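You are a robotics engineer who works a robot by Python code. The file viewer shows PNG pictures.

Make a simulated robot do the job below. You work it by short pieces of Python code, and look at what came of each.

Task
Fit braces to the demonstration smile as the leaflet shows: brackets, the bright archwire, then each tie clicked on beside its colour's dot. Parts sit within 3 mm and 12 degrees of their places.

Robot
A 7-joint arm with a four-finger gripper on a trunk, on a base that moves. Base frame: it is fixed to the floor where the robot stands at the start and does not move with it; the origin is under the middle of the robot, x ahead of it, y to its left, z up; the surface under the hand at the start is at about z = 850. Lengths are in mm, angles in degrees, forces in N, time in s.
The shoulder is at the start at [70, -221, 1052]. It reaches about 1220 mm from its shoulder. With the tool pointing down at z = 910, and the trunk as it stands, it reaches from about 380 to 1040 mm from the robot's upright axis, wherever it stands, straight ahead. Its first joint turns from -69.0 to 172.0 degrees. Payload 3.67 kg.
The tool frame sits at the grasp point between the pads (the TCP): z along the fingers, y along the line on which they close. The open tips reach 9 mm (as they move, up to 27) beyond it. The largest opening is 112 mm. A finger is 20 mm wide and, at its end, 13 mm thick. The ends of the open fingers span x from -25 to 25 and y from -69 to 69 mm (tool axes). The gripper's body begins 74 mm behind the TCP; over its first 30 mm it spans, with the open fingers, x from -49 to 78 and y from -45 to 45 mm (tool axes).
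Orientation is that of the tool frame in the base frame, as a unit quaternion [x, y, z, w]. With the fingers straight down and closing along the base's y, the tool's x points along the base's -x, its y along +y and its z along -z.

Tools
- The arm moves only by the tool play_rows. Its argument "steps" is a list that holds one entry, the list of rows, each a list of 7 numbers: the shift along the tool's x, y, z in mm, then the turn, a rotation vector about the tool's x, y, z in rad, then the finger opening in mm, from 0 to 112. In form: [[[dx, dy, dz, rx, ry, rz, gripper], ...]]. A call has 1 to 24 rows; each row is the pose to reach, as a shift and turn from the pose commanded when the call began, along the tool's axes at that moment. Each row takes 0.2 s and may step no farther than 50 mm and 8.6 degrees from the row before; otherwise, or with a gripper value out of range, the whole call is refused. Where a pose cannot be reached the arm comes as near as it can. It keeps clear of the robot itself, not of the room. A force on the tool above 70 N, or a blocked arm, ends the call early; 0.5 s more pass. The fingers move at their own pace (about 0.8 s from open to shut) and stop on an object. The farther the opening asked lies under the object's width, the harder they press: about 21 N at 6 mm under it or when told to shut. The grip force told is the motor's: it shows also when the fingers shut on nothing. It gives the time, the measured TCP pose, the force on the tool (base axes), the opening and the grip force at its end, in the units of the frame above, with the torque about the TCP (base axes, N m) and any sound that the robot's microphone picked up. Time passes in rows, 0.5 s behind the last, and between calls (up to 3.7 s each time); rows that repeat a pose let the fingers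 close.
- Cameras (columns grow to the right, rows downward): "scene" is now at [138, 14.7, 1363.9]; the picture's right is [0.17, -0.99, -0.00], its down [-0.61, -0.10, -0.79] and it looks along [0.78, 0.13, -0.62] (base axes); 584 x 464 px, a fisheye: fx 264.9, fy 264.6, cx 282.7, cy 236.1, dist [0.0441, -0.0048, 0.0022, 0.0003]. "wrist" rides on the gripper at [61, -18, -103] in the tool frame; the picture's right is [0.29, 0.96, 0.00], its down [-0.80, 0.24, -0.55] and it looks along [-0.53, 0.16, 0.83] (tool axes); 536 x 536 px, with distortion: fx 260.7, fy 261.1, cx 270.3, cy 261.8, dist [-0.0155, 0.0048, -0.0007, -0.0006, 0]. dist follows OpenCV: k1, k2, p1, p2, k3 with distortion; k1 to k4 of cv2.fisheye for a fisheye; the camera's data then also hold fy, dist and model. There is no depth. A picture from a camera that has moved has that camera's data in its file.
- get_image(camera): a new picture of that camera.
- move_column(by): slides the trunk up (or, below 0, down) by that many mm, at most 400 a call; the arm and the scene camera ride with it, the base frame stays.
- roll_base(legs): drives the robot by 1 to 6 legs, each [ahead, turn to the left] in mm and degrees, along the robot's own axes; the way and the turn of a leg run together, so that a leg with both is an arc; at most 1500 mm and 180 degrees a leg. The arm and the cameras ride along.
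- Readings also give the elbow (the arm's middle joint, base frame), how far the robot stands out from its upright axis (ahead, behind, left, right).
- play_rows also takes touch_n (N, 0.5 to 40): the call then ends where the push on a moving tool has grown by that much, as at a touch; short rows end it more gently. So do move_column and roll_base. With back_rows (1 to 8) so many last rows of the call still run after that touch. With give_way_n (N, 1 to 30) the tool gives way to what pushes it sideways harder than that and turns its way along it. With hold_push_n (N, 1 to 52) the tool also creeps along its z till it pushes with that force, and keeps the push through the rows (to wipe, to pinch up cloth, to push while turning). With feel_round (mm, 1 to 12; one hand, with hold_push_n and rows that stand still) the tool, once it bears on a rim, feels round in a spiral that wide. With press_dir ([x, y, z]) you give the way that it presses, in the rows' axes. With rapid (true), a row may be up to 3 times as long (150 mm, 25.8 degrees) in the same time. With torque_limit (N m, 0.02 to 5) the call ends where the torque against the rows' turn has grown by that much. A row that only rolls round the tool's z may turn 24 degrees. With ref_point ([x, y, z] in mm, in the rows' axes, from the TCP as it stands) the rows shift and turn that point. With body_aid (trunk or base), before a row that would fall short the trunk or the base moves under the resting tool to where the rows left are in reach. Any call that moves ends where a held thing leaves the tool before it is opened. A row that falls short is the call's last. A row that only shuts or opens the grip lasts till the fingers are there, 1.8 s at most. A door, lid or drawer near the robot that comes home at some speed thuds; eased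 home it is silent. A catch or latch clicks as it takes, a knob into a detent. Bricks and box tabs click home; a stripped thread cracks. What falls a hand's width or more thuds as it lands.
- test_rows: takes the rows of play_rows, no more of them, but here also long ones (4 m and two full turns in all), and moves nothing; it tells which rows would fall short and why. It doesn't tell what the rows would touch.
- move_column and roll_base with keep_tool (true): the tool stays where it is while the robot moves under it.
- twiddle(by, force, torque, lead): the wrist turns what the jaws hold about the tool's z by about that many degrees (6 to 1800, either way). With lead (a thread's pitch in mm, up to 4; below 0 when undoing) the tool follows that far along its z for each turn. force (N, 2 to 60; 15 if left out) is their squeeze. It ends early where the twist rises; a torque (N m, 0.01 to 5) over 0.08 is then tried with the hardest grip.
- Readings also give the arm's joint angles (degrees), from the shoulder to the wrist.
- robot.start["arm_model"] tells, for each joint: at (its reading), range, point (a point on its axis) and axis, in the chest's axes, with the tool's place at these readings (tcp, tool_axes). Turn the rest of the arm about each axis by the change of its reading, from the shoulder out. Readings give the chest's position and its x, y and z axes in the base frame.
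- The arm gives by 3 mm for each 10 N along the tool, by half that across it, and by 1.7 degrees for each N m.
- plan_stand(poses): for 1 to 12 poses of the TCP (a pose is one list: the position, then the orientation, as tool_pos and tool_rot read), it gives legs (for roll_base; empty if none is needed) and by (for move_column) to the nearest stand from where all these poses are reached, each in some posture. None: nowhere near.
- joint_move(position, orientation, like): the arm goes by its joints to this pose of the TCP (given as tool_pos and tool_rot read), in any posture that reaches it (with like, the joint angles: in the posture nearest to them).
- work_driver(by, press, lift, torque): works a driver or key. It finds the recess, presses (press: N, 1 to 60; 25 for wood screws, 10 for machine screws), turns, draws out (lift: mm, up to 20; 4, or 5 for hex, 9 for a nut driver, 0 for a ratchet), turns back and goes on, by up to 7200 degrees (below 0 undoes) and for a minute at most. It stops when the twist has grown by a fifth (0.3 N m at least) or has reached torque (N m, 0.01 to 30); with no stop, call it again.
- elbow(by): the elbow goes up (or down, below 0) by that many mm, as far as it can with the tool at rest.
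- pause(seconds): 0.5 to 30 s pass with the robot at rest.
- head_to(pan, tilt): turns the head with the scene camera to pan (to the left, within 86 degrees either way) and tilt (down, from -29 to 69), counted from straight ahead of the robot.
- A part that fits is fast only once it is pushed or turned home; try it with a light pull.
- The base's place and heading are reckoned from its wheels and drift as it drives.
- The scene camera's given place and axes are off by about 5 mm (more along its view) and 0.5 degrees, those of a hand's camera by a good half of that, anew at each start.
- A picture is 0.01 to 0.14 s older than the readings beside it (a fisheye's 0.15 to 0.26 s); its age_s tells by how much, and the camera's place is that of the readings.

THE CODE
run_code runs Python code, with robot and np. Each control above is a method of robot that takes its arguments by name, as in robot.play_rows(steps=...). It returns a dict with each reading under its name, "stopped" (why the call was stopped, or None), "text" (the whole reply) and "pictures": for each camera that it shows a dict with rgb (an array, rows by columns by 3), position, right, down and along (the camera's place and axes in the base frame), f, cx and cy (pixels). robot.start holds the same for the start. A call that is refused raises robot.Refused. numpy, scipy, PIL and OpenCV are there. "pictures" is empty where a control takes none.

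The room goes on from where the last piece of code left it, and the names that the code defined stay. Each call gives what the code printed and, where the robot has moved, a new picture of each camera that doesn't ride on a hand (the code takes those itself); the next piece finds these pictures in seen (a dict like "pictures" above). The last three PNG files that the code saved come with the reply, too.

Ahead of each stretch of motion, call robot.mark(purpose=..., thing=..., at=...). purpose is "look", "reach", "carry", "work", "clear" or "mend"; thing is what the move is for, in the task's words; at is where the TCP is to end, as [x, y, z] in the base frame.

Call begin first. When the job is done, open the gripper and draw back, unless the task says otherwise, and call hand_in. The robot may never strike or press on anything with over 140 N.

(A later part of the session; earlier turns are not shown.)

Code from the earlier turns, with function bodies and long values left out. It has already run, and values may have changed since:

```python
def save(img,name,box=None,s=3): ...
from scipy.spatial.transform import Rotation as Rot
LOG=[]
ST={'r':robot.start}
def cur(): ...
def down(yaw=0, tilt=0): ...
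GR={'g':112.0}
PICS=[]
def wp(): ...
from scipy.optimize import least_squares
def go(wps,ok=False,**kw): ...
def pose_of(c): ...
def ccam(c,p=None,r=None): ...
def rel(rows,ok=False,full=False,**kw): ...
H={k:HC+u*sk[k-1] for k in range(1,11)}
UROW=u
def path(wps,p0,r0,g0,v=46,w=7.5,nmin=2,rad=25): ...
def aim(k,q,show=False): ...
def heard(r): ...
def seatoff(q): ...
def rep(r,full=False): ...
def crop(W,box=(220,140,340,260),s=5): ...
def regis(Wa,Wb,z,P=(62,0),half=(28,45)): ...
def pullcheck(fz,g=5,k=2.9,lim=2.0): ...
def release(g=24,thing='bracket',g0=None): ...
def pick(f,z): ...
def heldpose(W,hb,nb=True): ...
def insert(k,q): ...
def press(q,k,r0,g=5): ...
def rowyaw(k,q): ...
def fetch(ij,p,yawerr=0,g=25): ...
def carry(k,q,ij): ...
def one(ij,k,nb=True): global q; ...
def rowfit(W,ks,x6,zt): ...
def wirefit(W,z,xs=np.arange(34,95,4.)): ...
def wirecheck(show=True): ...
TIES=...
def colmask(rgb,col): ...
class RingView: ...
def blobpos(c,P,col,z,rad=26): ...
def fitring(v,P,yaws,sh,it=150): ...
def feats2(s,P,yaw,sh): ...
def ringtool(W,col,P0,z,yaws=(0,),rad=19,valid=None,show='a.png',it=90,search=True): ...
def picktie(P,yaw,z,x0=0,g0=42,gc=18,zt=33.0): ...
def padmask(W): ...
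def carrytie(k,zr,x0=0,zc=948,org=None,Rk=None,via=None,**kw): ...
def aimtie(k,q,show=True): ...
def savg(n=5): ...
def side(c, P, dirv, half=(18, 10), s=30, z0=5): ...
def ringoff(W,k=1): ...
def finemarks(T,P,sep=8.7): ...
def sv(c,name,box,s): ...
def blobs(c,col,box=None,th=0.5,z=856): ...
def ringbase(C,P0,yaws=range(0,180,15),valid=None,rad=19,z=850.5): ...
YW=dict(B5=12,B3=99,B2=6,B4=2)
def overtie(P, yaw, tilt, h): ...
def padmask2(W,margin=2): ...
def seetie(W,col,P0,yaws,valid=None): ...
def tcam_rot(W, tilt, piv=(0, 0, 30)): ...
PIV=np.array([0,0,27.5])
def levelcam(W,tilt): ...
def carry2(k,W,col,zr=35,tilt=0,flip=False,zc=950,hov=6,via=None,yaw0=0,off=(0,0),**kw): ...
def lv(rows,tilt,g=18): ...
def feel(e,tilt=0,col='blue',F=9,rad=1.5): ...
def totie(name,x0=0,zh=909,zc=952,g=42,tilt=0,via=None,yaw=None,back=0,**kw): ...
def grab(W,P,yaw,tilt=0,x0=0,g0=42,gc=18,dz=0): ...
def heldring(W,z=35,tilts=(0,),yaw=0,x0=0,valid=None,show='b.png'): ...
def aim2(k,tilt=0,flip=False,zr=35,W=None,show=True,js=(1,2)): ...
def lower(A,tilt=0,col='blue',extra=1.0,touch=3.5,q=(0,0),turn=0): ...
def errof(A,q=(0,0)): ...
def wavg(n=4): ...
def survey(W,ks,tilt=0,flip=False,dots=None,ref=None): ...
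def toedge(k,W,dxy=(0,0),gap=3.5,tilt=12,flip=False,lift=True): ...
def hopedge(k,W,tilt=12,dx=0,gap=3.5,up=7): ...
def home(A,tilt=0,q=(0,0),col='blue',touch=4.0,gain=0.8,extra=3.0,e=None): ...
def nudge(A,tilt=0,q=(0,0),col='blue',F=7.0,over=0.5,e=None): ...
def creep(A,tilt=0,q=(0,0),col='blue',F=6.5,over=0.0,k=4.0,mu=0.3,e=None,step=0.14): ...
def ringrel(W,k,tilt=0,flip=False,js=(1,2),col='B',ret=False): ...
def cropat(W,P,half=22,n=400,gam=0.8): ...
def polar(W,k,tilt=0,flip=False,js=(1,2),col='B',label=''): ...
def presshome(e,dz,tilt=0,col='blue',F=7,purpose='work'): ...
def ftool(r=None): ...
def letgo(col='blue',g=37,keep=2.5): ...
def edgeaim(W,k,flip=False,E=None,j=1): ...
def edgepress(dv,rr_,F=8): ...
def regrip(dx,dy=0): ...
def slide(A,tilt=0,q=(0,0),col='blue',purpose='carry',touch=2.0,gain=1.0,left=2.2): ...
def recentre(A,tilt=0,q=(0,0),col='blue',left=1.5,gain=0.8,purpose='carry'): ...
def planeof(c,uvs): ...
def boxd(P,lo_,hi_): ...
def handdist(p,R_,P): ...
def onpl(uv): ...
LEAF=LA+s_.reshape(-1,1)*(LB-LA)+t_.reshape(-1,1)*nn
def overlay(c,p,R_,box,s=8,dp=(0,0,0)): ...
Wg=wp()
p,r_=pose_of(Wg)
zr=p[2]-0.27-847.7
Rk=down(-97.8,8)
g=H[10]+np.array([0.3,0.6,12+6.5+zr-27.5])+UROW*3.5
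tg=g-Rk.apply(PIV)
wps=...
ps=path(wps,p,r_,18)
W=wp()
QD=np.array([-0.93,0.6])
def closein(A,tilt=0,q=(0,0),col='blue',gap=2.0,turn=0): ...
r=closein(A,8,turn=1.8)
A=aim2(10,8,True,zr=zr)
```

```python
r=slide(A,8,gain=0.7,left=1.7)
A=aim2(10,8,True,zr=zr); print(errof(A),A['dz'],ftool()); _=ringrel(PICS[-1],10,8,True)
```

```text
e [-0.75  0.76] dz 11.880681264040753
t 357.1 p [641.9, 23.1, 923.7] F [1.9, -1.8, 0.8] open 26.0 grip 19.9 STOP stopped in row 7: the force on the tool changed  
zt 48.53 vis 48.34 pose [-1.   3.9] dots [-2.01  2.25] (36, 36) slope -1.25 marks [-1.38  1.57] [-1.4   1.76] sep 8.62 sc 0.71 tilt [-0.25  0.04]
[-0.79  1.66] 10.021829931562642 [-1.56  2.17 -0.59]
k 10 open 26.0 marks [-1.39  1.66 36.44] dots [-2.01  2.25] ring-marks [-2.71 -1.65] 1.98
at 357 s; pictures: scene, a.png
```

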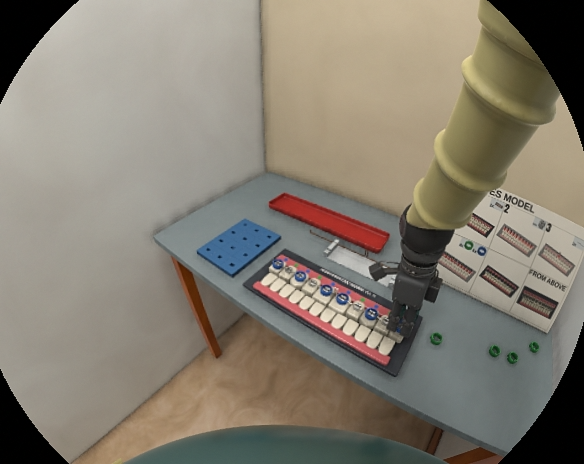

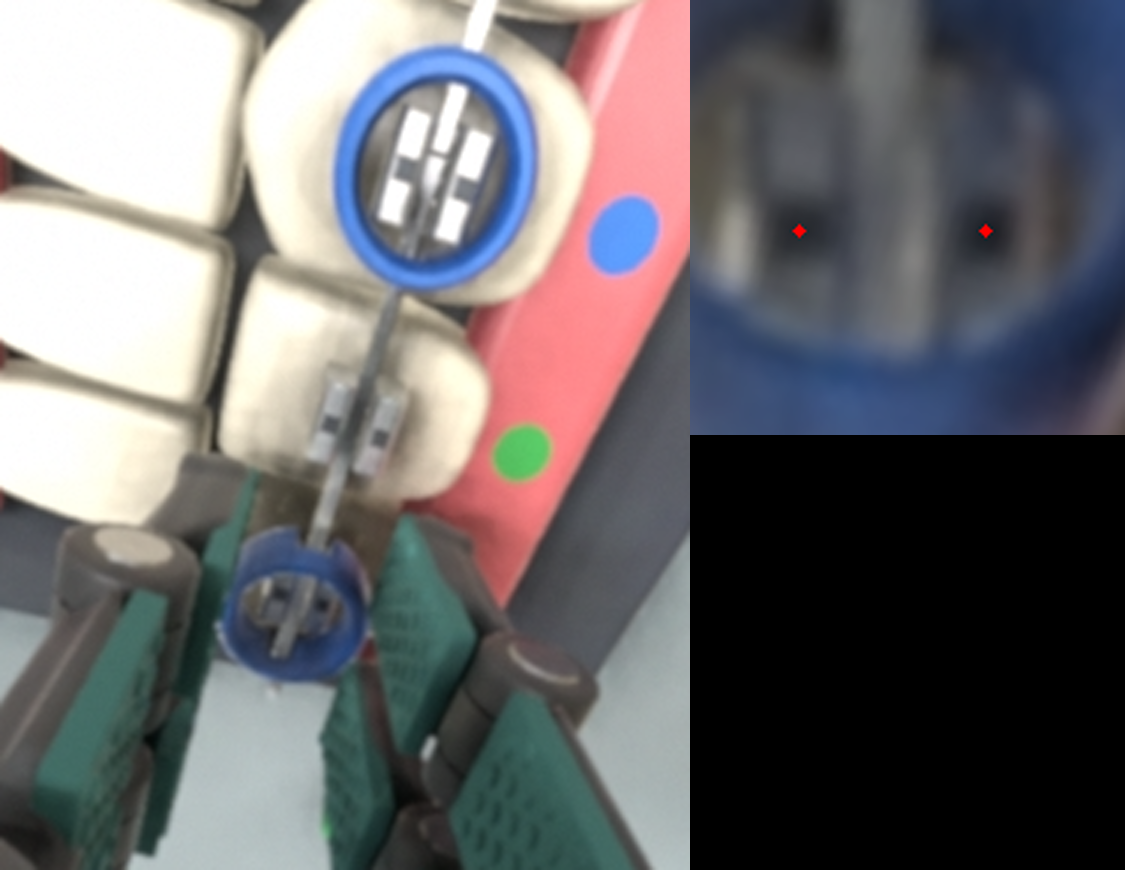

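```python
robot.mark(purpose='carry',thing='blue tie',at=(cur()[0]+[2,-1,-10]).round(1).tolist())
r=rel(lv([(-0.6,1.1,-0.4),(-1.0,1.9,-0.4)],8,18))
A=aim2(10,8,True,zr=zr); print(errof(A),A['dz'],ftool(),r['joint angles'])
```

```text
t 357.9 p [644.1, 22.2, 924.2] F [0.3, 0.3, -0.4] open 26.0 grip 20.7  
zt 49.49 vis 49.13 pose [-1.   1.7] dots [-1.97  0.75] (36, 36) slope -1.23 marks [-1.53  0.12] [-1.54  0.17] sep 8.75 sc 0.79 tilt [-0.48  0.18]
[-0.88  0.15] 10.895633034223941 [0.39 0.25 0.35] [168.0, -11.3, 5.1, 138.6, 7.3, -33.2, 120.8]
at 358 s; pictures: scene, a.png
```

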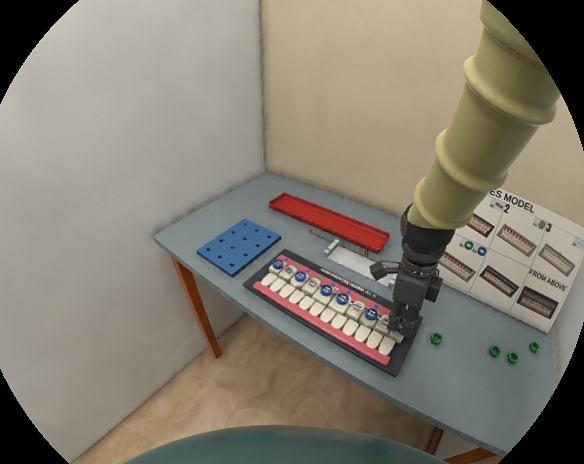

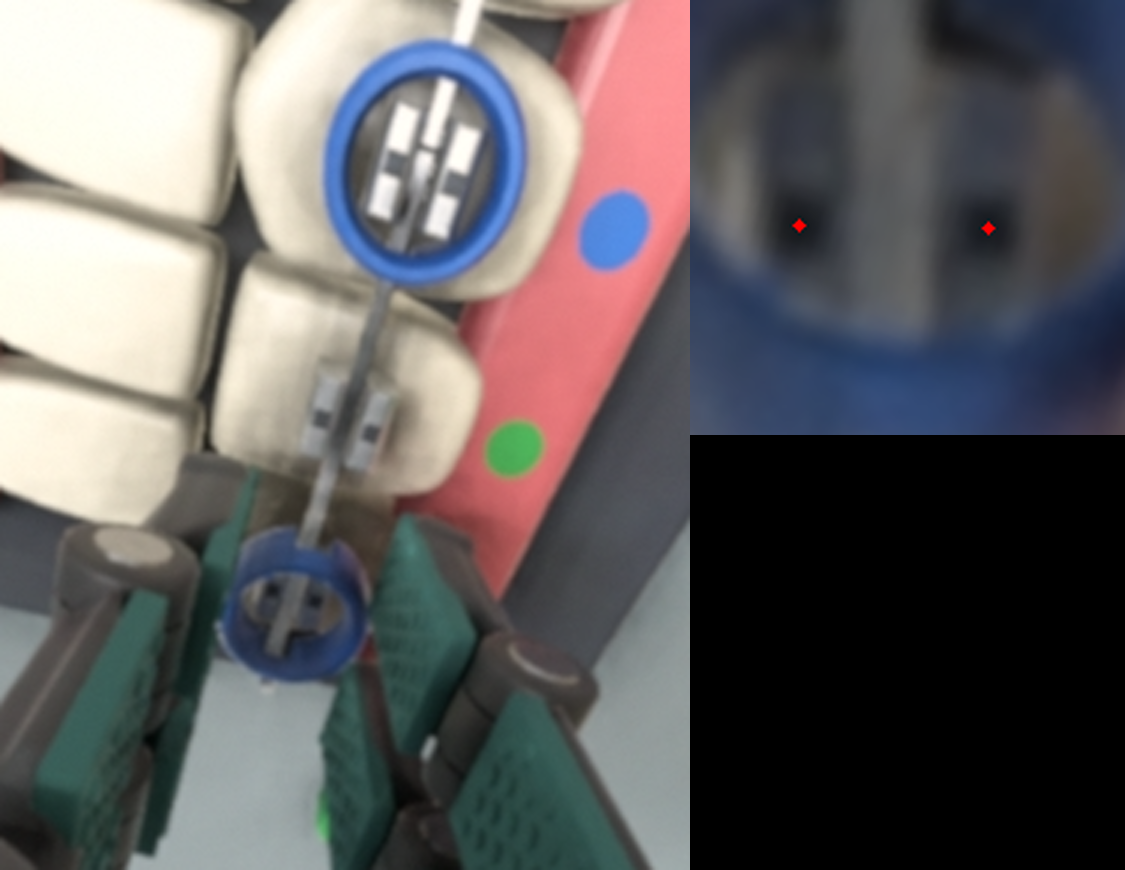

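```python
r=slide(A,8,gain=0.75,left=1.7)
A=aim2(10,8,True,zr=zr); print(errof(A),A['dz'],ftool()); _=ringrel(PICS[-1],10,8,True)
```

```text
e [-0.66  0.11] dz 10.895633034223941
t 359.1 p [644.8, 22.3, 922.9] F [-0.3, 0.2, -0.4] open 26.0 grip 20.7 STOP stopped in row 4: the force on the tool changed  
zt 48.09 vis 47.90 pose [0. 1.] dots [-0.94 -0.32] (36, 36) slope -1.29 marks [-0.38 -0.89] [-0.46 -0.89] sep 8.63 sc 0.78 tilt [-0.42  0.18]
[ 0.21 -0.9 ] 9.578908179466943 [ 0.2  -0.33  0.38]
k 10 open 26.0 marks [-0.42 -0.89 35.99] dots [-0.94 -0.32] ring-marks [-2.38 -1.64] 2.06
at 359 s; pictures: scene, a.png
```

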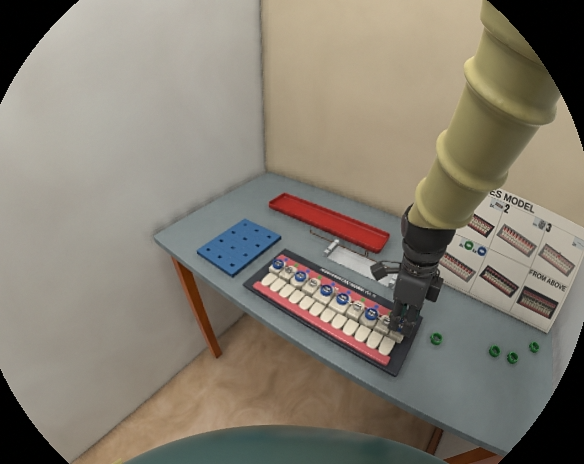

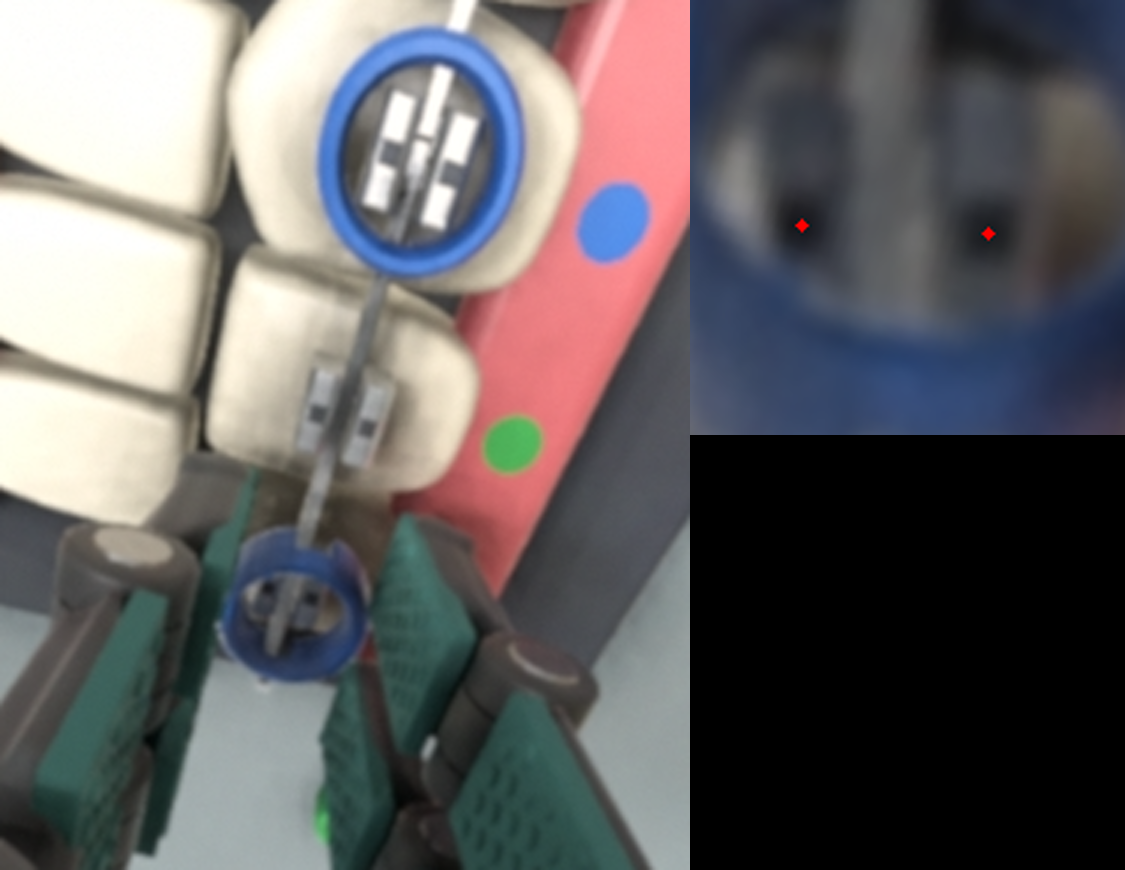

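```python
r=slide(A,8,gain=0.65,left=1.7,touch=2.6)
A=aim2(10,8,True,zr=zr); print(errof(A),A['dz'],ftool()); _=ringrel(PICS[-1],10,8,True)
```

```text
e [ 0.13 -0.58] dz 9.578908179466943
t 361.2 p [644.5, 22.1, 919.3] F [-1.1, 0.0, -0.6] open 26.0 grip 20.1 STOP stopped in row 8: the force on the tool changed  
zt 44.70 vis 45.34 pose [-0.2  1.6] dots [-0.8  -0.06] (36, 36) slope -1.33 marks [ 0.07 -0.56] [ 0.08 -0.57] sep 8.75 sc 0.73 tilt [-0.4   0.19]
[ 0.6  -0.59] 6.606601083167099 [-0.1  -1.08  0.62]
k 10 open 26.0 marks [ 0.08 -0.56 33.02] dots [-0.8  -0.06] ring-marks [-3.41  0.42] 1.89
at 361 s; pictures: scene, a.png
```

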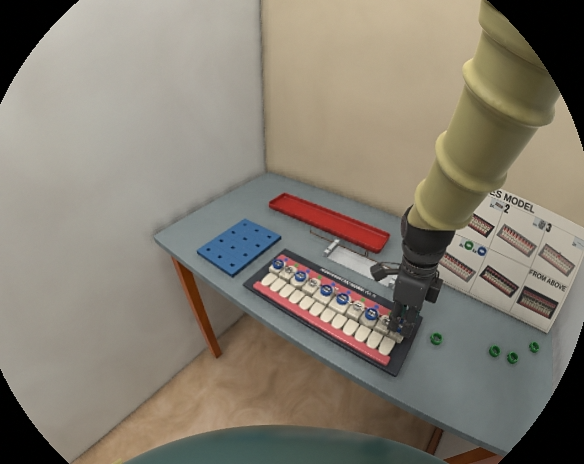

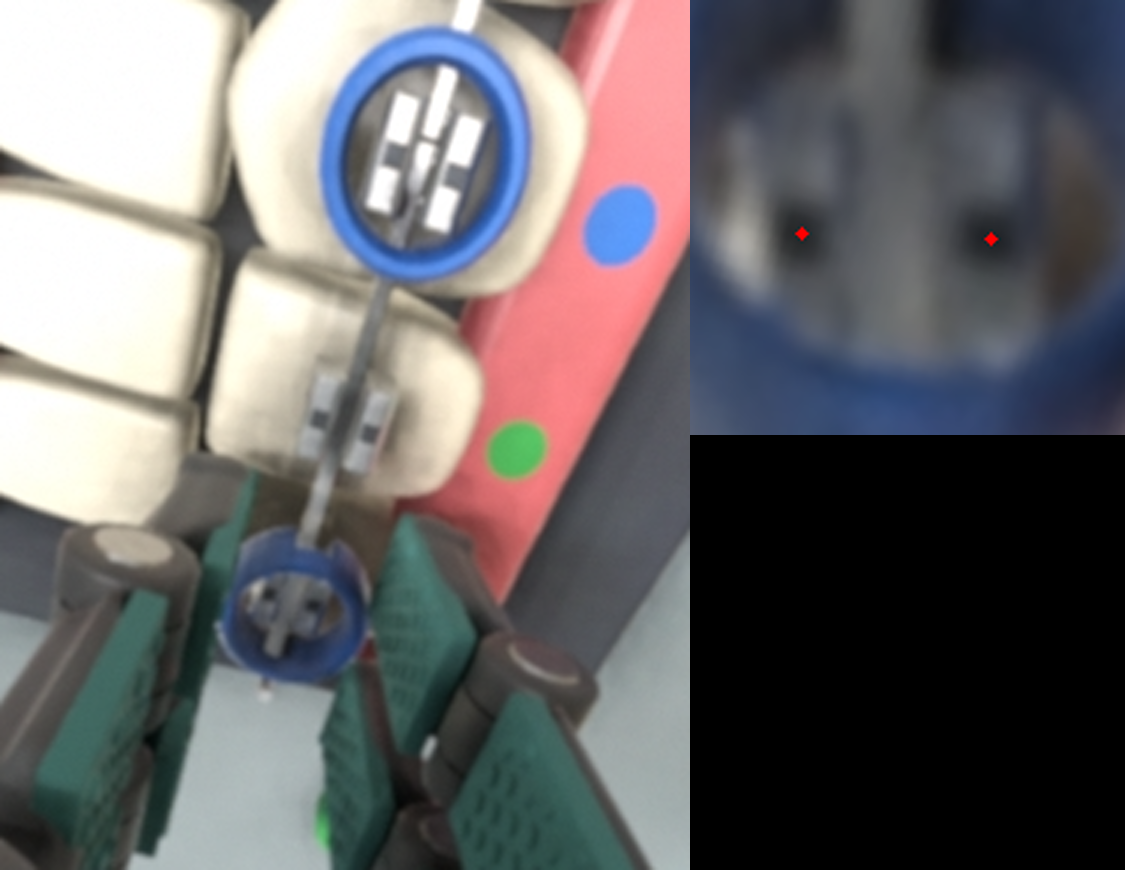

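```python
robot.mark(purpose='carry',thing='blue tie',at=(cur()[0]-[0,0,6.6]).round(1).tolist())
r=rel(lv([(0.45,-0.7,0.3),(0.45,-0.7,2.2),(0.45,-0.7,3.9),(0.45,-0.7,4.9)],8,18))
A=aim2(10,8,True,zr=zr); print(errof(A),A['dz'],ftool()); _=ringrel(PICS[-1],10,8,True)
```

```text
t 362.4 p [645.8, 22.8, 915.0] F [-0.6, 0.9, 0.1] open 26.0 grip 20.3  
zt 40.89 vis 40.70 pose [-0.5  0.4] dots [-1.02 -0.  ] (36, 36) slope -1.35 marks [-0.33 -0.63] [-0.28 -0.69] sep 9.00 sc 0.54 tilt [-0.41  0.17]
[ 0.26 -0.64] 2.3819893564426664 [ 0.77 -0.74 -0.2 ]
k 10 open 26.0 marks [-0.31 -0.66 28.8 ] dots [-1.02 -0.  ] ring-marks [-1.39  0.81] 0.28
at 362 s; pictures: scene, a.png
```

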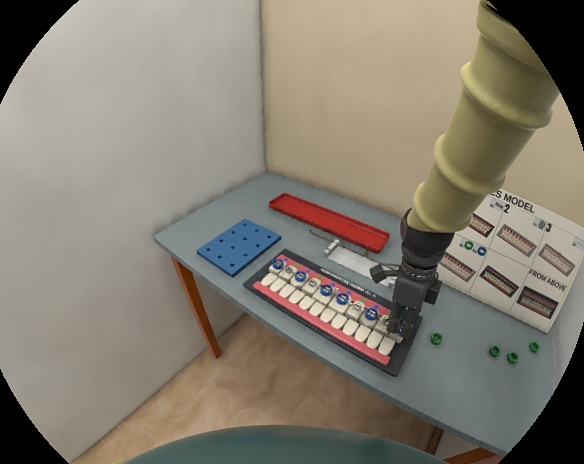

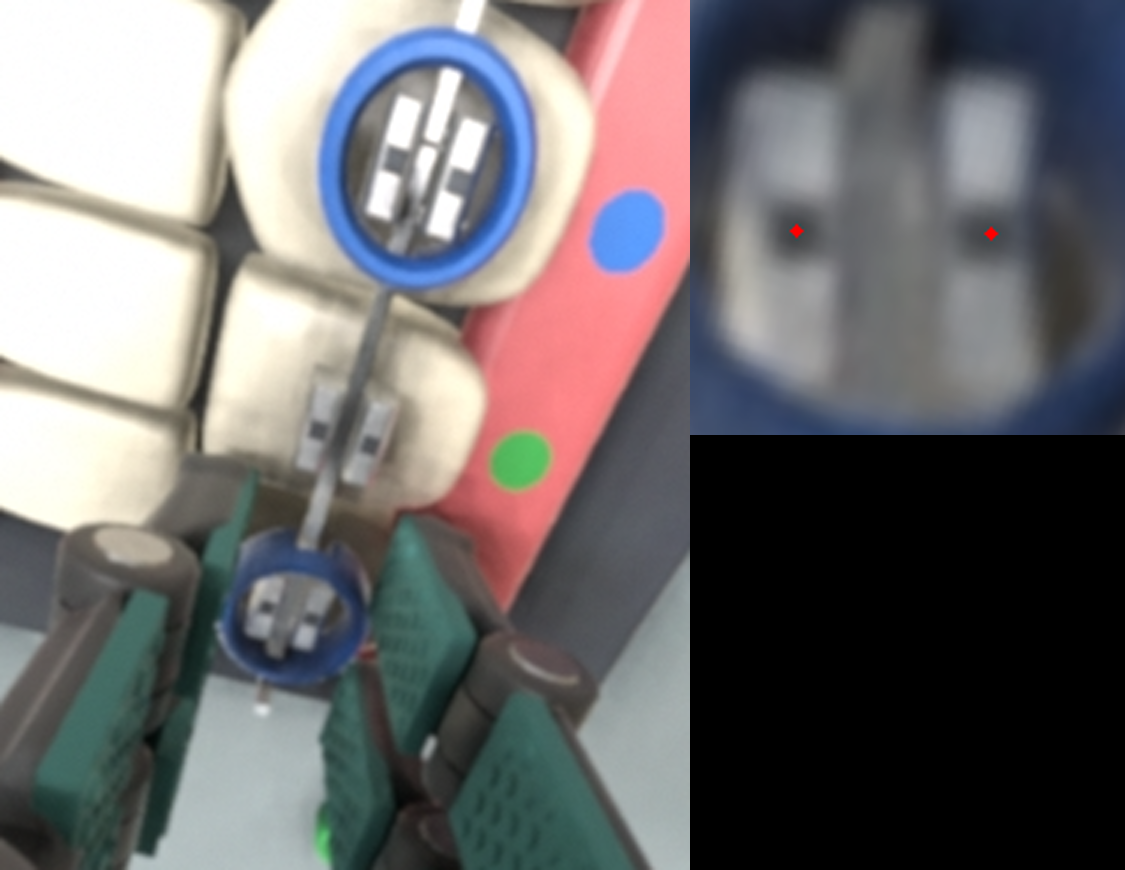

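```python
r=presshome([0.4,-0.7],A['dz'],8,F=6); print(ftool())
A=aim2(10,8,True,zr=zr); _=ringrel(PICS[-1],10,8,True)
```

```text
t 363.7 p [642.7, 23.3, 913.0] F [2.25, 1.09, 5.99] open 26.0 grip 19.9  {'heard': 'snap'}
[ 0.64  2.03 -6.13]
zt 38.15 vis 38.21 pose [-1.1  3.1] dots [-1.38  0.79] (36, 36) slope -1.30 marks [-0.82  0.29] [-0.78  0.09] sep 9.00 sc 0.69 tilt [-0.42  0.09]
k 10 open 26.0 marks [-0.8   0.19 26.18] dots [-1.38  0.79] ring-marks [ 0.63 -0.13] 0.16
at 364 s; pictures: scene, a.png
```

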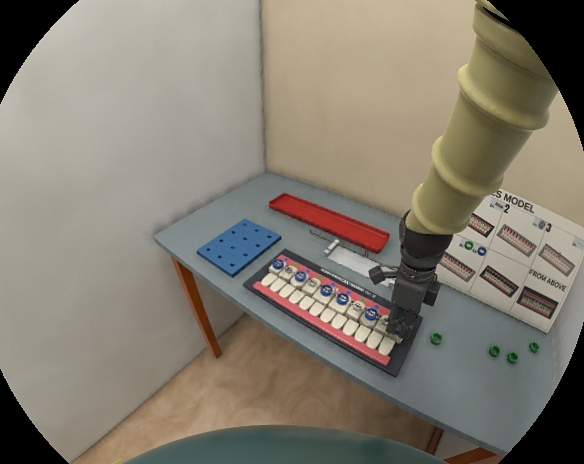

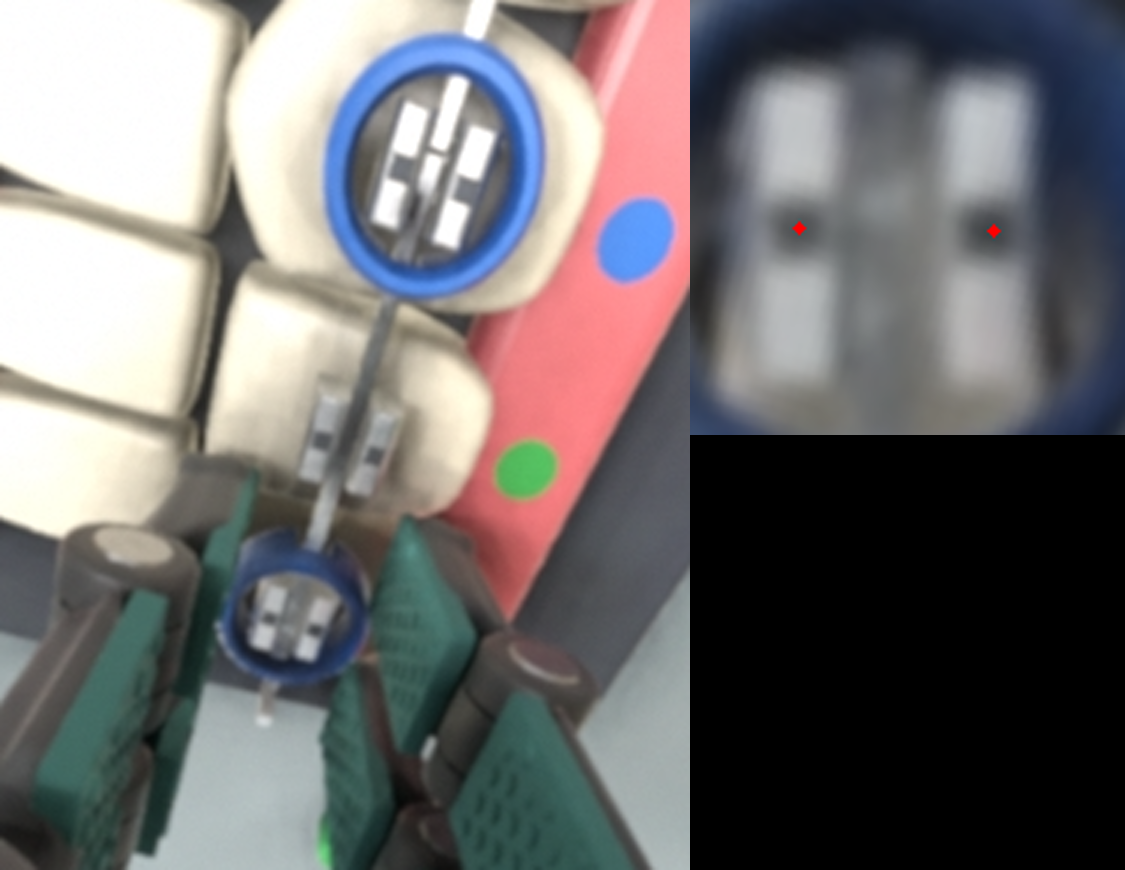

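```python
letgo()
TIES.update(G1=(675.5,-79),G2=(699,-239),G3=(697.5,-294.5),G4=(753.5,-370)); YW.update(G1=-70,G2=-104,G3=-92,G4=-68)
totie('G1',zh=910,zc=945,test=True)
r=totie('G1',zh=910,zc=945)
W=wp(); save(W['rgb'],'a.png',None,2)
for b in blobs(ccam(W),'G',th=0.35): print(b)
P,y_=seetie(W,'G',TIES['G1'],[-85,-70,-55],padmask2(W))
```

```text
t 364.4 p [642.4, 23.1, 911.1] F [-0.9, 0.6, 0.5] open 37.2 grip 0.1  
10 every row is in reach
t 366.8 p [677.2, -78.4, 908.7] F [-0.3, 0.0, 0.5] open 42.0 grip 0.2  
[500.7, -343.3, 1492.2] [168.1, 28.8, 3.3, 141.6, -50.9, -38.5, 131.8]
(array([266.5, 202. ]), 885, array([673.7, -76.1, 856. ]))
(array([190.5, 335. ]), 17, array([ 692.1, -218.4,  856. ]))
ring [674.52 -76.73 849.5 ] yaw -70.5 cost [83.2 75.9 73.6 75.8 88.4 81.3]
at 367 s; pictures: scene, a.png, b.png
```

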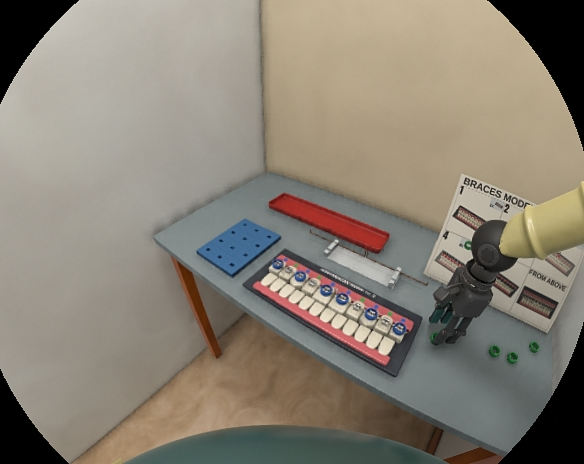

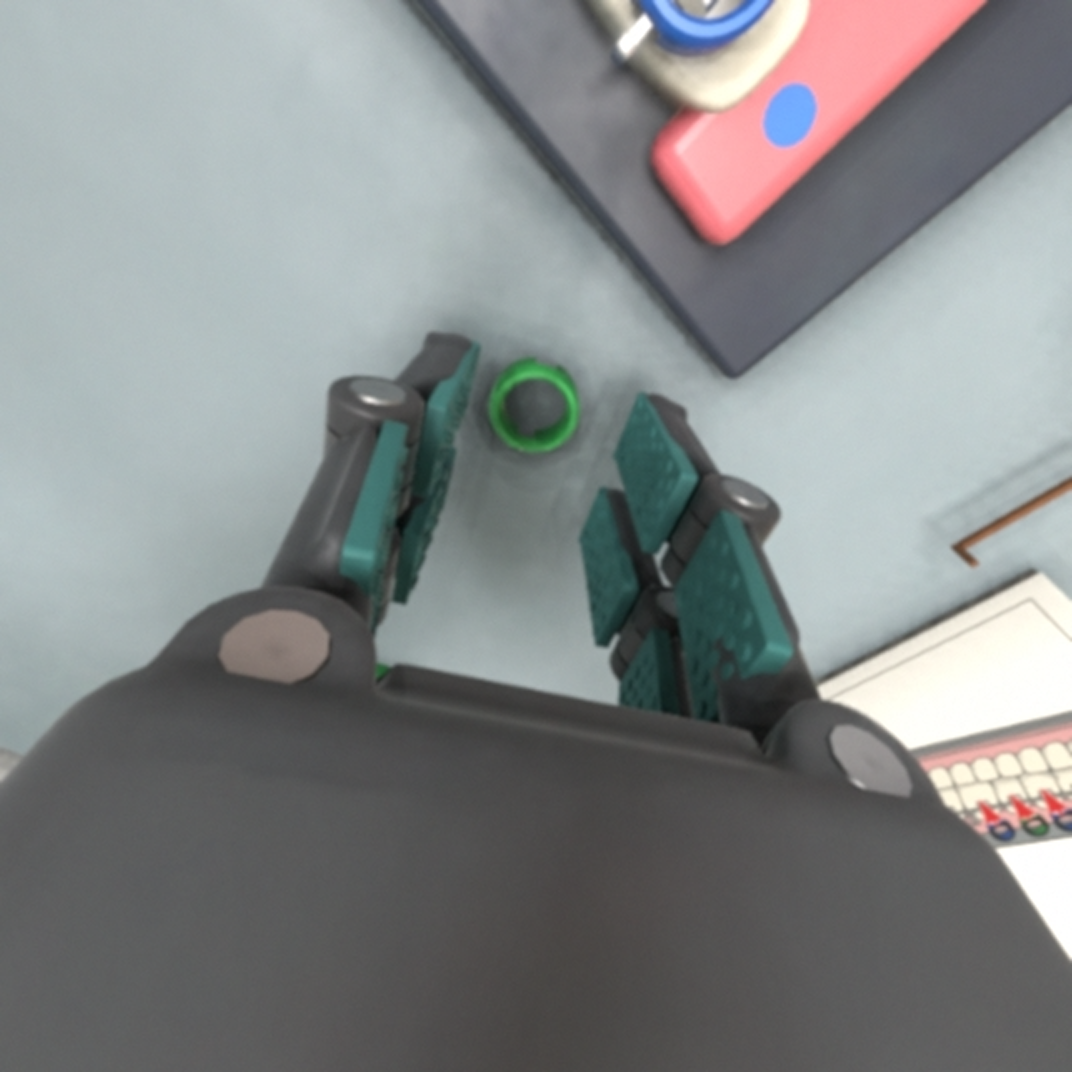

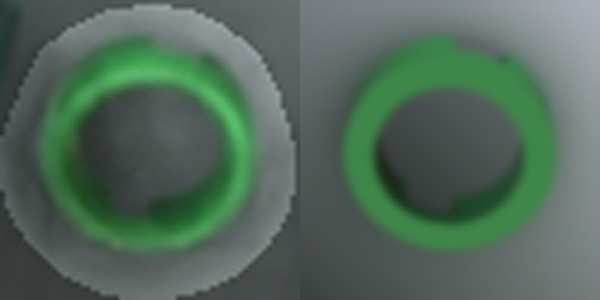

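```python
print(r['text'])
AM=robot.start['arm_model']
def chain(q):
    Rr=Rot.identity(); t=np.zeros(3); pts=[]
    for i in range(7):
        P_=Rr.apply(AM['point'][i])+t; ax=Rr.apply(AM['axis'][i]); pts.append(P_)
        Q=Rot.from_rotvec(ax/np.linalg.norm(ax)*np.radians(q[i]-AM['at'][i])); Rr=Q*Rr; t=Q.apply(t-P_)+P_
    return np.array(pts),Rr.apply(AM['tcp'])+t,Rr*Rot.from_matrix(np.array(AM['tool_axes']).T)
CH=Rot.from_matrix(np.array(r['chest axes']).T); CP=np.array(r['chest position'])
def world(q,dz=0):
    pts,t,R_=chain(q); return CH.apply(pts)+CP+[0,0,dz],CH.apply(t)+CP+[0,0,dz],CH*R_
q=np.array(r['joint angles']); pts,t,R_=world(q); print(pts[3],t)
def wallgap(pts): 
    S=np.vstack([np.linspace(pts[1],pts[3],6),np.linspace(pts[3],pts[5],6)]); return float(((S[:,1]+428+0.12*(S[:,0]-440))*0.993).min())
def solve(p,R_,q0,dz,ey=None):
    def f(q):
        pts,t,Q=world(q,dz); S=pts[1]; a=pts[5]-S; a[2]=0; a/=np.linalg.norm(a); off=(pts[3]-S)@np.array([a[1],-a[0],0])
        return np.r_[t-p,200*(Q.inv()*R_).as_rotvec(),0.01*(q-q0),0.2*(off-ey) if ey is not None else 0]
    s=least_squares(f,q0); return s.x
for dz in (0,80,130,200):
    for nm_,P_,yw in (('G1',(675,-77),-70),('t10',(645,19),-98),('G2',(699,-239),-104),('G3',(697,-294),-92),('G4',(753,-370),-68),('t2',(686,320),-98)):
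        o=[]
        for z_ in (883,950):
            s=solve(np.array([*P_,z_]),down(yw),q,dz,0); pts,_,_=world(s,dz); o.append((s.round().astype(int).tolist(),round(wallgap(pts))))
        print(dz,nm_,o)
```

```text
clock: 366.8
tool_pos: [677.2, -78.4, 908.7]
tool_rot: [0.574, 0.819, -0.001, 0.001]
contact_force: [-0.3, 0.0, 0.5]
ft_torque: [0.01, 0.01, 0.02]
opening: 42.0
grip_force: 0.2
joint angles: [168.1, 28.8, 3.3, 141.6, -50.9, -38.5, 131.8]
elbow: [500.7, -343.3, 1492.2]
joints allow a turn about the tool's z of: [120.0, -320.0]
trunk travel left (down, up): [-500.0, 340.0]
robot x, y, heading: [147.0, 26.1, 20.6]
stands out: [528.0, 280.0, 300.0, 558.0]
chest position: [148.8, 25.6, 1051.1]
chest axes: [[0.9358, 0.3525, -0.0002], [-0.3525, 0.9358, 0.0003], [0.0003, -0.0002, 1.0]]
head pan, tilt: [9.8, 38.1]
stops so far: 1
[ 501.35 -343.61 1490.54] [676.21 -78.36 907.56]
0 G1 [([164, 3, -9, 142, 0, -21, 82], 252), ([172, 1, -9, 140, 0, -32, 82], 252)]
0 t10 [([163, -2, 6, 142, 0, -21, 124], 252), ([172, -1, 6, 140, 0, -32, 124], 252)]
0 G2 [([164, 10, -31, 139, 0, -23, 93], 218), ([171, 5, -32, 138, 0, -32, 93], 218)]
0 G3 [([165, 12, -38, 138, 0, -23, 73], 164), ([171, 7, -39, 136, 0, -33, 73], 164)]
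0 G4 [([162, 17, -43, 127, 0, -28, 43], 95), ([167, 13, -44, 126, 0, -37, 43], 95)]
0 t2 [([151, -15, 26, 112, 0, -36, 148], 252), ([156, -13, 27, 111, 0, -43, 148], 252)]
80 G1 [([152, 4, -8, 143, 0, -9, 82], 252), ([162, 3, -8, 142, 0, -19, 82], 252)]
80 t10 [([152, -3, 5, 142, 0, -10, 125], 252), ([161, -2, 6, 142, 0, -19, 125], 252)]
80 G2 [([155, 15, -29, 140, 0, -11, 93], 218), ([163, 10, -31, 139, 0, -21, 93], 218)]
80 G3 [([156, 18, -36, 138, 0, -12, 73], 164), ([164, 13, -38, 138, 0, -21, 73], 164)]
80 G4 [([155, 23, -40, 128, 0, -19, 43], 95), ([161, 18, -42, 127, 0, -27, 43], 95)]
80 t2 [([144, -18, 24, 112, 0, -28, 148], 252), ([150, -16, 26, 112, 0, -35, 148], 252)]
130 G1 [([145, 5, -7, 142, -2, -3, 84], 252), ([155, 4, -8, 143, 0, -12, 82], 252)]
130 t10 [([144, -3, 5, 141, -1, -3, 125], 252), ([154, -3, 5, 142, 0, -12, 125], 252)]
130 G2 [([148, 18, -27, 139, -1, -5, 93], 219), ([157, 14, -29, 140, 0, -14, 93], 218)]
130 G3 [([150, 22, -33, 137, 0, -6, 74], 164), ([158, 17, -36, 138, 0, -15, 73], 164)]
130 G4 [([150, 27, -38, 127, 0, -14, 43], 95), ([157, 22, -41, 128, 0, -21, 43], 95)]
130 t2 [([140, -20, 22, 112, 0, -24, 148], 252), ([146, -18, 24, 112, 0, -30, 148], 252)]
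200 G1 [([134, 6, -6, 139, 0, 5, 82], 252), ([144, 5, -7, 142, -3, -2, 85], 252)]
200 t10 [([134, -4, 4, 139, 0, 5, 125], 252), ([144, -3, 5, 141, -1, -3, 126], 252)]
200 G2 [([139, 22, -24, 136, -2, 3, 95], 218), ([148, 18, -27, 139, -1, -5, 93], 219)]
200 G3 [([141, 27, -30, 135, -10, 1, 84], 163), ([150, 22, -33, 137, -1, -6, 74], 164)]
200 G4 [([143, 32, -34, 125, 0, -8, 44], 95), ([150, 27, -38, 127, 0, -14, 43], 95)]
200 t2 [([133, -23, 20, 110, 0, -19, 148], 252), ([139, -20, 22, 112, 0, -24, 148], 252)]
at 367 s; pictures: none, as the robot has not moved
```

```python
robot.mark(purpose='reach',thing='green tie',at=[674.5,-76.7,883.8])
r=rep(robot.move_column(by=80,keep_tool=True)); print(r['elbow'],r['joint angles'],r['chest position'])
CP=np.array(r['chest position']); q=np.array(r['joint angles']); p,r_=cur()
for off in (200,100,50,0,-40,-80):
    s=solve(p,r_,q,0,off); print(off,world(s)[0][3].round(),s.round())
```

```text
t 368.5 p [676.1, -77.6, 908.6] F [-0.3, -0.2, 0.3] open 42.0 grip 0.1  
[569.5, -270.2, 1558.2] [157.2, 22.9, 0.3, 142.5, -60.0, -24.9, 139.2] [149.2, 25.9, 1131.1]
200 [ 576. -302. 1544.] [157.  27.   2. 143. -65. -29. 144.]
100 [ 556. -204. 1579.] [157.  15.  -3. 143. -46. -18. 126.]
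50 [ 546. -155. 1587.] [157.   9.  -6. 143. -27. -15. 108.]
0 [ 535. -106. 1590.] [156.   4.  -8. 143.  -2. -13.  83.]
-40 [ 527.  -67. 1588.] [155.  -1. -10. 143.  20. -14.  63.]
-80 [ 519.  -28. 1583.] [154.  -5. -12. 143.  37. -16.  46.]
at 369 s; pictures: scene
```

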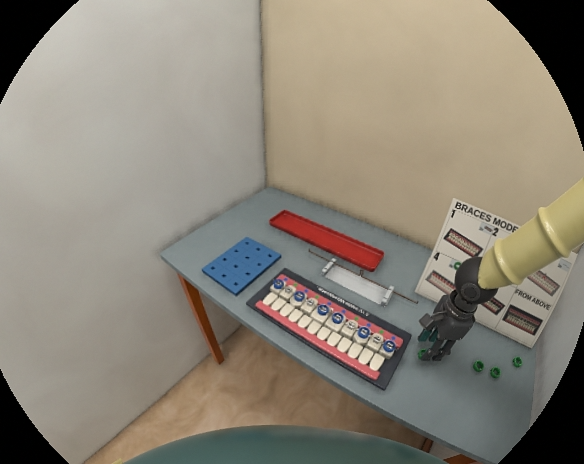

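```python
def simik(q,poses,cp=None,wts=None):
    q=np.array(q,float); cp=CP if cp is None else cp; out=[]; Wi=np.eye(7) if wts is None else np.diag(1/np.array(wts,float))
    for p_,R_,g_ in poses:
        for it in range(6):
            pts,t,Q=chain(q); pl=CH.inv().apply(p_-cp); Rl=CH.inv()*R_
            e=np.r_[(pl-t)/1000,(Rl*Q.inv()).as_rotvec()]; J=np.zeros((6,7))
            for i in range(7):
                dq=q.copy(); dq[i]+=0.01; _,t2,Q2=chain(dq); J[:,i]=np.r_[(t2-t)/1000,(Q2*Q.inv()).as_rotvec()]/np.radians(0.01)
            q=q+np.degrees(Wi@J.T@np.linalg.solve(J@Wi@J.T+1e-6*np.eye(6),e))*(0.5 if it<2 else 1)
        out.append((q.copy(),CH.apply(chain(q)[0])+cp))
    return out
def lg(t): return [L for L in LOG if abs(L['clock']-t)<0.05][0]
for t0,t1 in ((343.4,348.2),(351.1,354.2),(326.9,330.4),(333.9,337.6),(253.4,257.1),(237.1,240.6)):
    a,b=lg(t0),lg(t1); pa,pb=np.array(a['tool_pos']),np.array(b['tool_pos']); Ra,Rb=Rot.from_quat(a['tool_rot']),Rot.from_quat(b['tool_rot'])
    ps=path([(pb,Rb,0)],pa,Ra,0); o=simik(a['joint angles'],ps,np.array(a['chest position']))
    print(t1,'model',o[-1][1][3].round(),o[-1][0].round(),'real',b['elbow'],b['joint angles'])
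```

```text
348.2 model [ 611.  -21. 1442.] [142.  -2.  -7.  98.  -1. -43.  76.] real [612.8, -20.1, 1441.0] [142.3, -2.4, -7.2, 97.7, -0.4, -43.0, 75.8]
354.2 model [ 358.   51. 1528.] [168. -19.   1. 138.  21. -36. 104.] real [378.8, 3.5, 1542.1] [168.4, -12.9, 4.0, 138.1, 9.9, -34.0, 115.8]
330.4 model [ 725.   16. 1286.] [120.   0.  19.  56. -19. -66.  33.] real [723.5, 18.2, 1286.7] [120.8, -0.2, 17.5, 55.9, -17.5, -65.3, 31.9]
337.6 model [ 551. -228. 1500.] [158.  19.  26. 136. -44. -37.  -6.] real [558.0, -235.9, 1496.3] [157.5, 20.5, 26.6, 136.1, -45.0, -38.5, -4.6]
257.1 model [ 757.  -29. 1251.] [116.   8.  42.  57. -43. -72. -47.] real [756.5, -32.9, 1252.5] [115.6, 7.6, 42.0, 57.3, -42.7, -72.4, -47.4]
240.6 model [ 727.  -74. 1329.] [126.  10.  21.  71. -25. -61.  24.] real [724.8, -69.9, 1328.8] [126.6, 9.5, 20.4, 70.5, -24.8, -61.3, 24.2]
at 369 s; pictures: none, as the robot has not moved
```

```python
def trip(q,seq):
    p_,R_=world(q)[1:]; 
    for nm_,P_,yw,z_ in seq:
        tg=np.array([*P_,z_]); a=p_.copy(); a[2]=948; b=tg.copy(); b[2]=945
        ps=path([(a,R_,0),(b,down(yw),0),(tg,down(yw),0)],p_,R_,0); o=simik(q,ps); q=o[-1][0]; p_,R_=tg,down(yw)
        print('  ',nm_,'elbow',o[-1][1][3].round(),'min gap elbow',round(min((x[1][3][1]+428+0.12*(x[1][3][0]-440))*0.993 for x in o)),'max y',round(max(x[1][3][1] for x in o)),q.round(),'j1max',round(max(x[0][0] for x in o)))
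G=lambda n:(n,TIES[n],YW[n],884); T_=lambda k:('t%d'%k,H[k][:2],-97.8,912)
q=np.array(ST['r']['joint angles']); q0_=solve(*cur(),q,0,5)
for qq,lab in ((q,'as is'),(q0_,'elbow up')):
    print(lab); trip(qq,[G('G1'),T_(2),G('G2'),T_(4),G('G3'),T_(7),G('G4'),T_(9)])
```

```text
as is
   G1 elbow [ 590. -238. 1552.] min gap elbow 142 max y -238 [154.  20.  -1. 143. -63. -20. 142.] j1max 161
   t2 elbow [ 586.   42. 1514.] min gap elbow 128 max y 42 [141.  -7.  32. 112. -27. -34. 171.] j1max 163
   G2 elbow [ 543. -343. 1549.] min gap elbow 56 max y 37 [162.  29. -24. 140. -57. -20. 147.] j1max 172
   t4 elbow [ 582.    0. 1536.] min gap elbow 50 max y 0 [145.  -3.  29. 121. -30. -30. 171.] j1max 173
   G3 elbow [ 504. -422. 1527.] min gap elbow -11 max y -6 [170.  36. -31. 138. -64. -27. 133.] j1max 178
   t7 elbow [ 571.  -71. 1564.] min gap elbow -15 max y -71 [150.   3.  21. 134. -36. -23. 169.] j1max 180
   G4 elbow [ 466. -522. 1460.] min gap elbow -92 max y -80 [179.  48. -36. 128. -67. -41. 102.] j1max 185
   t9 elbow [ 564. -119. 1575.] min gap elbow -91 max y -119 [153.   8.  15. 140. -42. -20. 169.] j1max 186
elbow up
   G1 elbow [ 565. -107. 1573.] min gap elbow 312 max y -107 [152.   5.  -8. 143.  -5.  -9.  86.] j1max 160
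   t2 elbow [ 437.  165. 1515.] min gap elbow 306 max y 165 [151. -28.  18. 112.  26. -34. 126.] j1max 161
   G2 elbow [ 571. -212. 1569.] min gap elbow 230 max y 162 [155.  15. -29. 140.   1. -11.  92.] j1max 162
   t4 elbow [ 448.  127. 1540.] min gap elbow 231 max y 127 [153. -23.  17. 121.  25. -28. 122.] j1max 162
   G3 elbow [ 560. -263. 1566.] min gap elbow 178 max y 124 [157.  20. -35. 138.  -9. -13.  82.] j1max 164
   t7 elbow [ 474.   55. 1572.] min gap elbow 178 max y 55 [155. -14.  12. 134.  22. -20. 115.] j1max 165
   G4 elbow [ 554. -342. 1542.] min gap elbow 99 max y 51 [160.  28. -39. 128. -23. -21.  64.] j1max 166
   t9 elbow [ 490.    6. 1585.] min gap elbow 99 max y 6 [156.  -9.   7. 140.  18. -16. 110.] j1max 167
at 369 s; pictures: none, as the robot has not moved
```

```python
r=rep(robot.elbow(by=40)); print(r['elbow'],r['joint angles'])
W=wp(); P,y_=seetie(W,'G',TIES['G1'],[-70],padmask2(W))
trip(np.array(r['joint angles']),[G('G1'),T_(9),G('G4'),T_(7),G('G3'),T_(4),G('G2'),T_(2)])
```

```text
t 369.7 p [676.2, -77.4, 909.0] F [-0.7, 0.8, -0.3] open 42.6 grip 0.1  
[552.2, -170.8, 1585.3] [156.5, 11.2, -4.9, 142.5, -33.9, -15.2, 114.6]
ring [674.1  -77.36 849.5 ] yaw -69.6 cost [78.4 71.5 69.7 72.3 84.  76.7]
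   G1 elbow [ 573. -152. 1570.] min gap elbow 242 max y -152 [153.  10.  -6. 143. -35. -11. 115.] j1max 161
   t9 elbow [ 522.  -49. 1586.] min gap elbow 232 max y -49 [155.  -1.  10. 140. -11. -15. 139.] j1max 162
   G4 elbow [ 512. -428. 1518.] min gap elbow -1 max y -56 [168.  37. -36. 128. -50. -28.  88.] j1max 175
   t7 elbow [ 521.   -7. 1575.] min gap elbow -3 max y -7 [153.  -5.  16. 134.  -8. -19. 143.] j1max 176
   G3 elbow [ 539. -324. 1559.] min gap elbow 94 max y -14 [162.  26. -33. 138. -39. -16. 111.] j1max 170
   t4 elbow [ 518.   60. 1548.] min gap elbow 90 max y 60 [149. -12.  23. 121.  -5. -26. 148.] j1max 172
   G2 elbow [ 560. -264. 1566.] min gap elbow 154 max y 55 [158.  20. -27. 140. -30. -13. 122.] j1max 166
   t2 elbow [ 517.   99. 1526.] min gap elbow 149 max y 99 [147. -16.  25. 112.  -3. -31. 151.] j1max 168
at 370 s; pictures: scene, b.png
```

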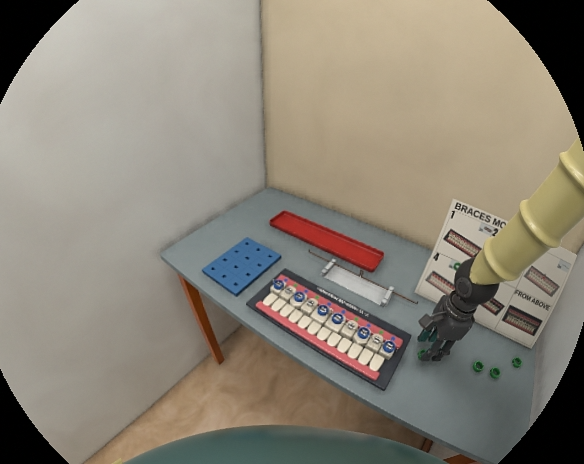

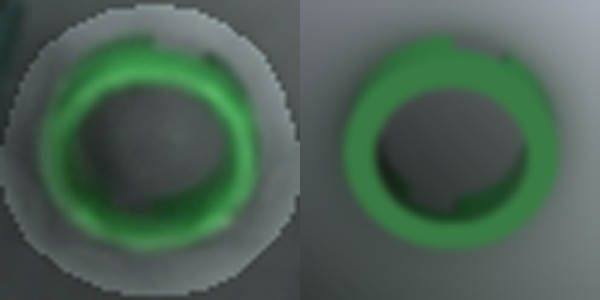

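```python
robot.mark(purpose='reach',thing='green tie',at=[round(P[0],1),round(P[1],1),883.8])
Wg=grab(W,P,y_)
o=heldring(Wg,34.5,(-4,0,4)); print(pose_of(Wg)[0])
```

```text
shift [ 1.51 -1.66 25.79] turn [ 0.01  0.26 -0.4 ]
t 371.8 p [673.0, -77.4, 882.3] F [-0.27, -0.02, 1.22] open 26.2 grip 20.3  
-4 [-0.99  0.04 34.5 ] 1.7 66.8
0 [-0.8   0.07 34.5 ] 0.9 68.9
4 [-0.7   0.16 34.5 ] 1.4 75.5
[673.36 -77.51 882.63]
at 372 s; pictures: scene, b.png
```

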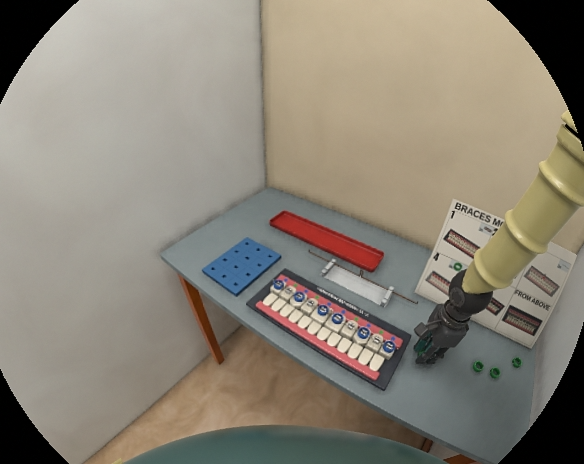

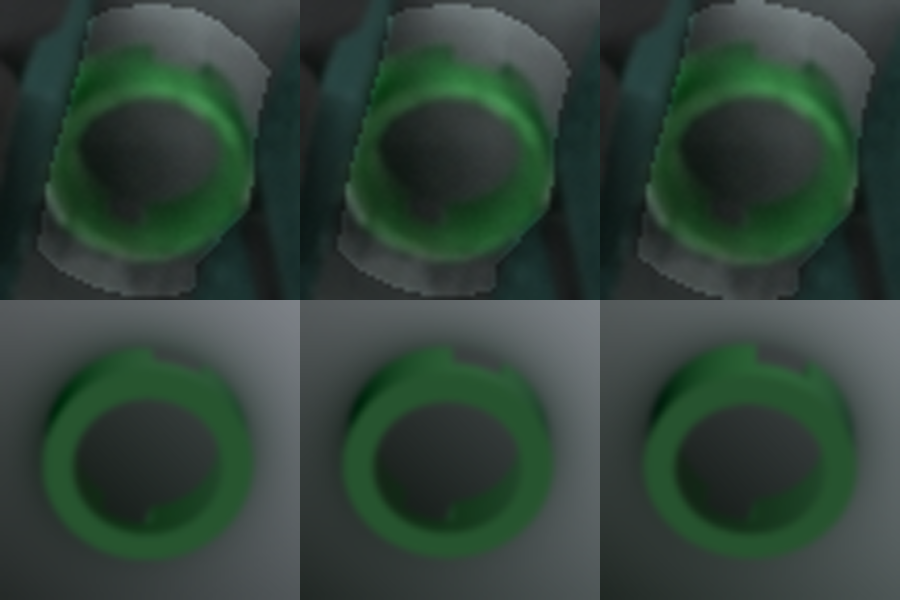

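```python
zr=pose_of(Wg)[0][2]-847.7; print('zr',zr)
r=carry2(9,Wg,'green',zr=zr,flip=True,hov=5,zc=946,off=(-1.8,0),yaw0=0.6); print(r['elbow'])
A=aim2(9,0,True,zr=zr); print(errof(A),A['dz'])
assert np.linalg.norm(A['dots'])<8
r=closein(A,0,col='green',gap=1.6)
A=aim2(9,0,True,zr=zr); print(errof(A),A['dz'])
```

```text
zr 34.926773959668594
t 374.3 p [649.3, 54.4, 929.5] F [0.6, 0.0, -0.4] open 26.2 grip 20.0  
[509.2, -57.7, 1595.6]
zt 54.06 vis 53.98 pose [-1.2  0.3] dots [-1.26 -1.3 ] (36, 36) slope 1.21 marks [-1.44 -1.49] [-1.43 -1.32] sep 7.90 sc 0.46 tilt [-0.01 -0.12]
[-0.33 -1.9 ] 17.097635206858385
closein [-0.33 -1.9 ] 5.497635206858385
t 375.2 p [647.3, 53.1, 923.5] F [-0.8, 0.8, 0.1] open 26.2 grip 20.6  
zt 48.36 vis 48.41 pose [0.6 2.3] dots [0.19 0.97] (36, 36) slope 1.23 marks [0.44 0.47] [0.46 0.57] sep 8.75 sc 0.90 tilt [ 0.06 -0.18]
[1.16 0.48] 11.45934218484922
at 375 s; pictures: scene, a.png
```

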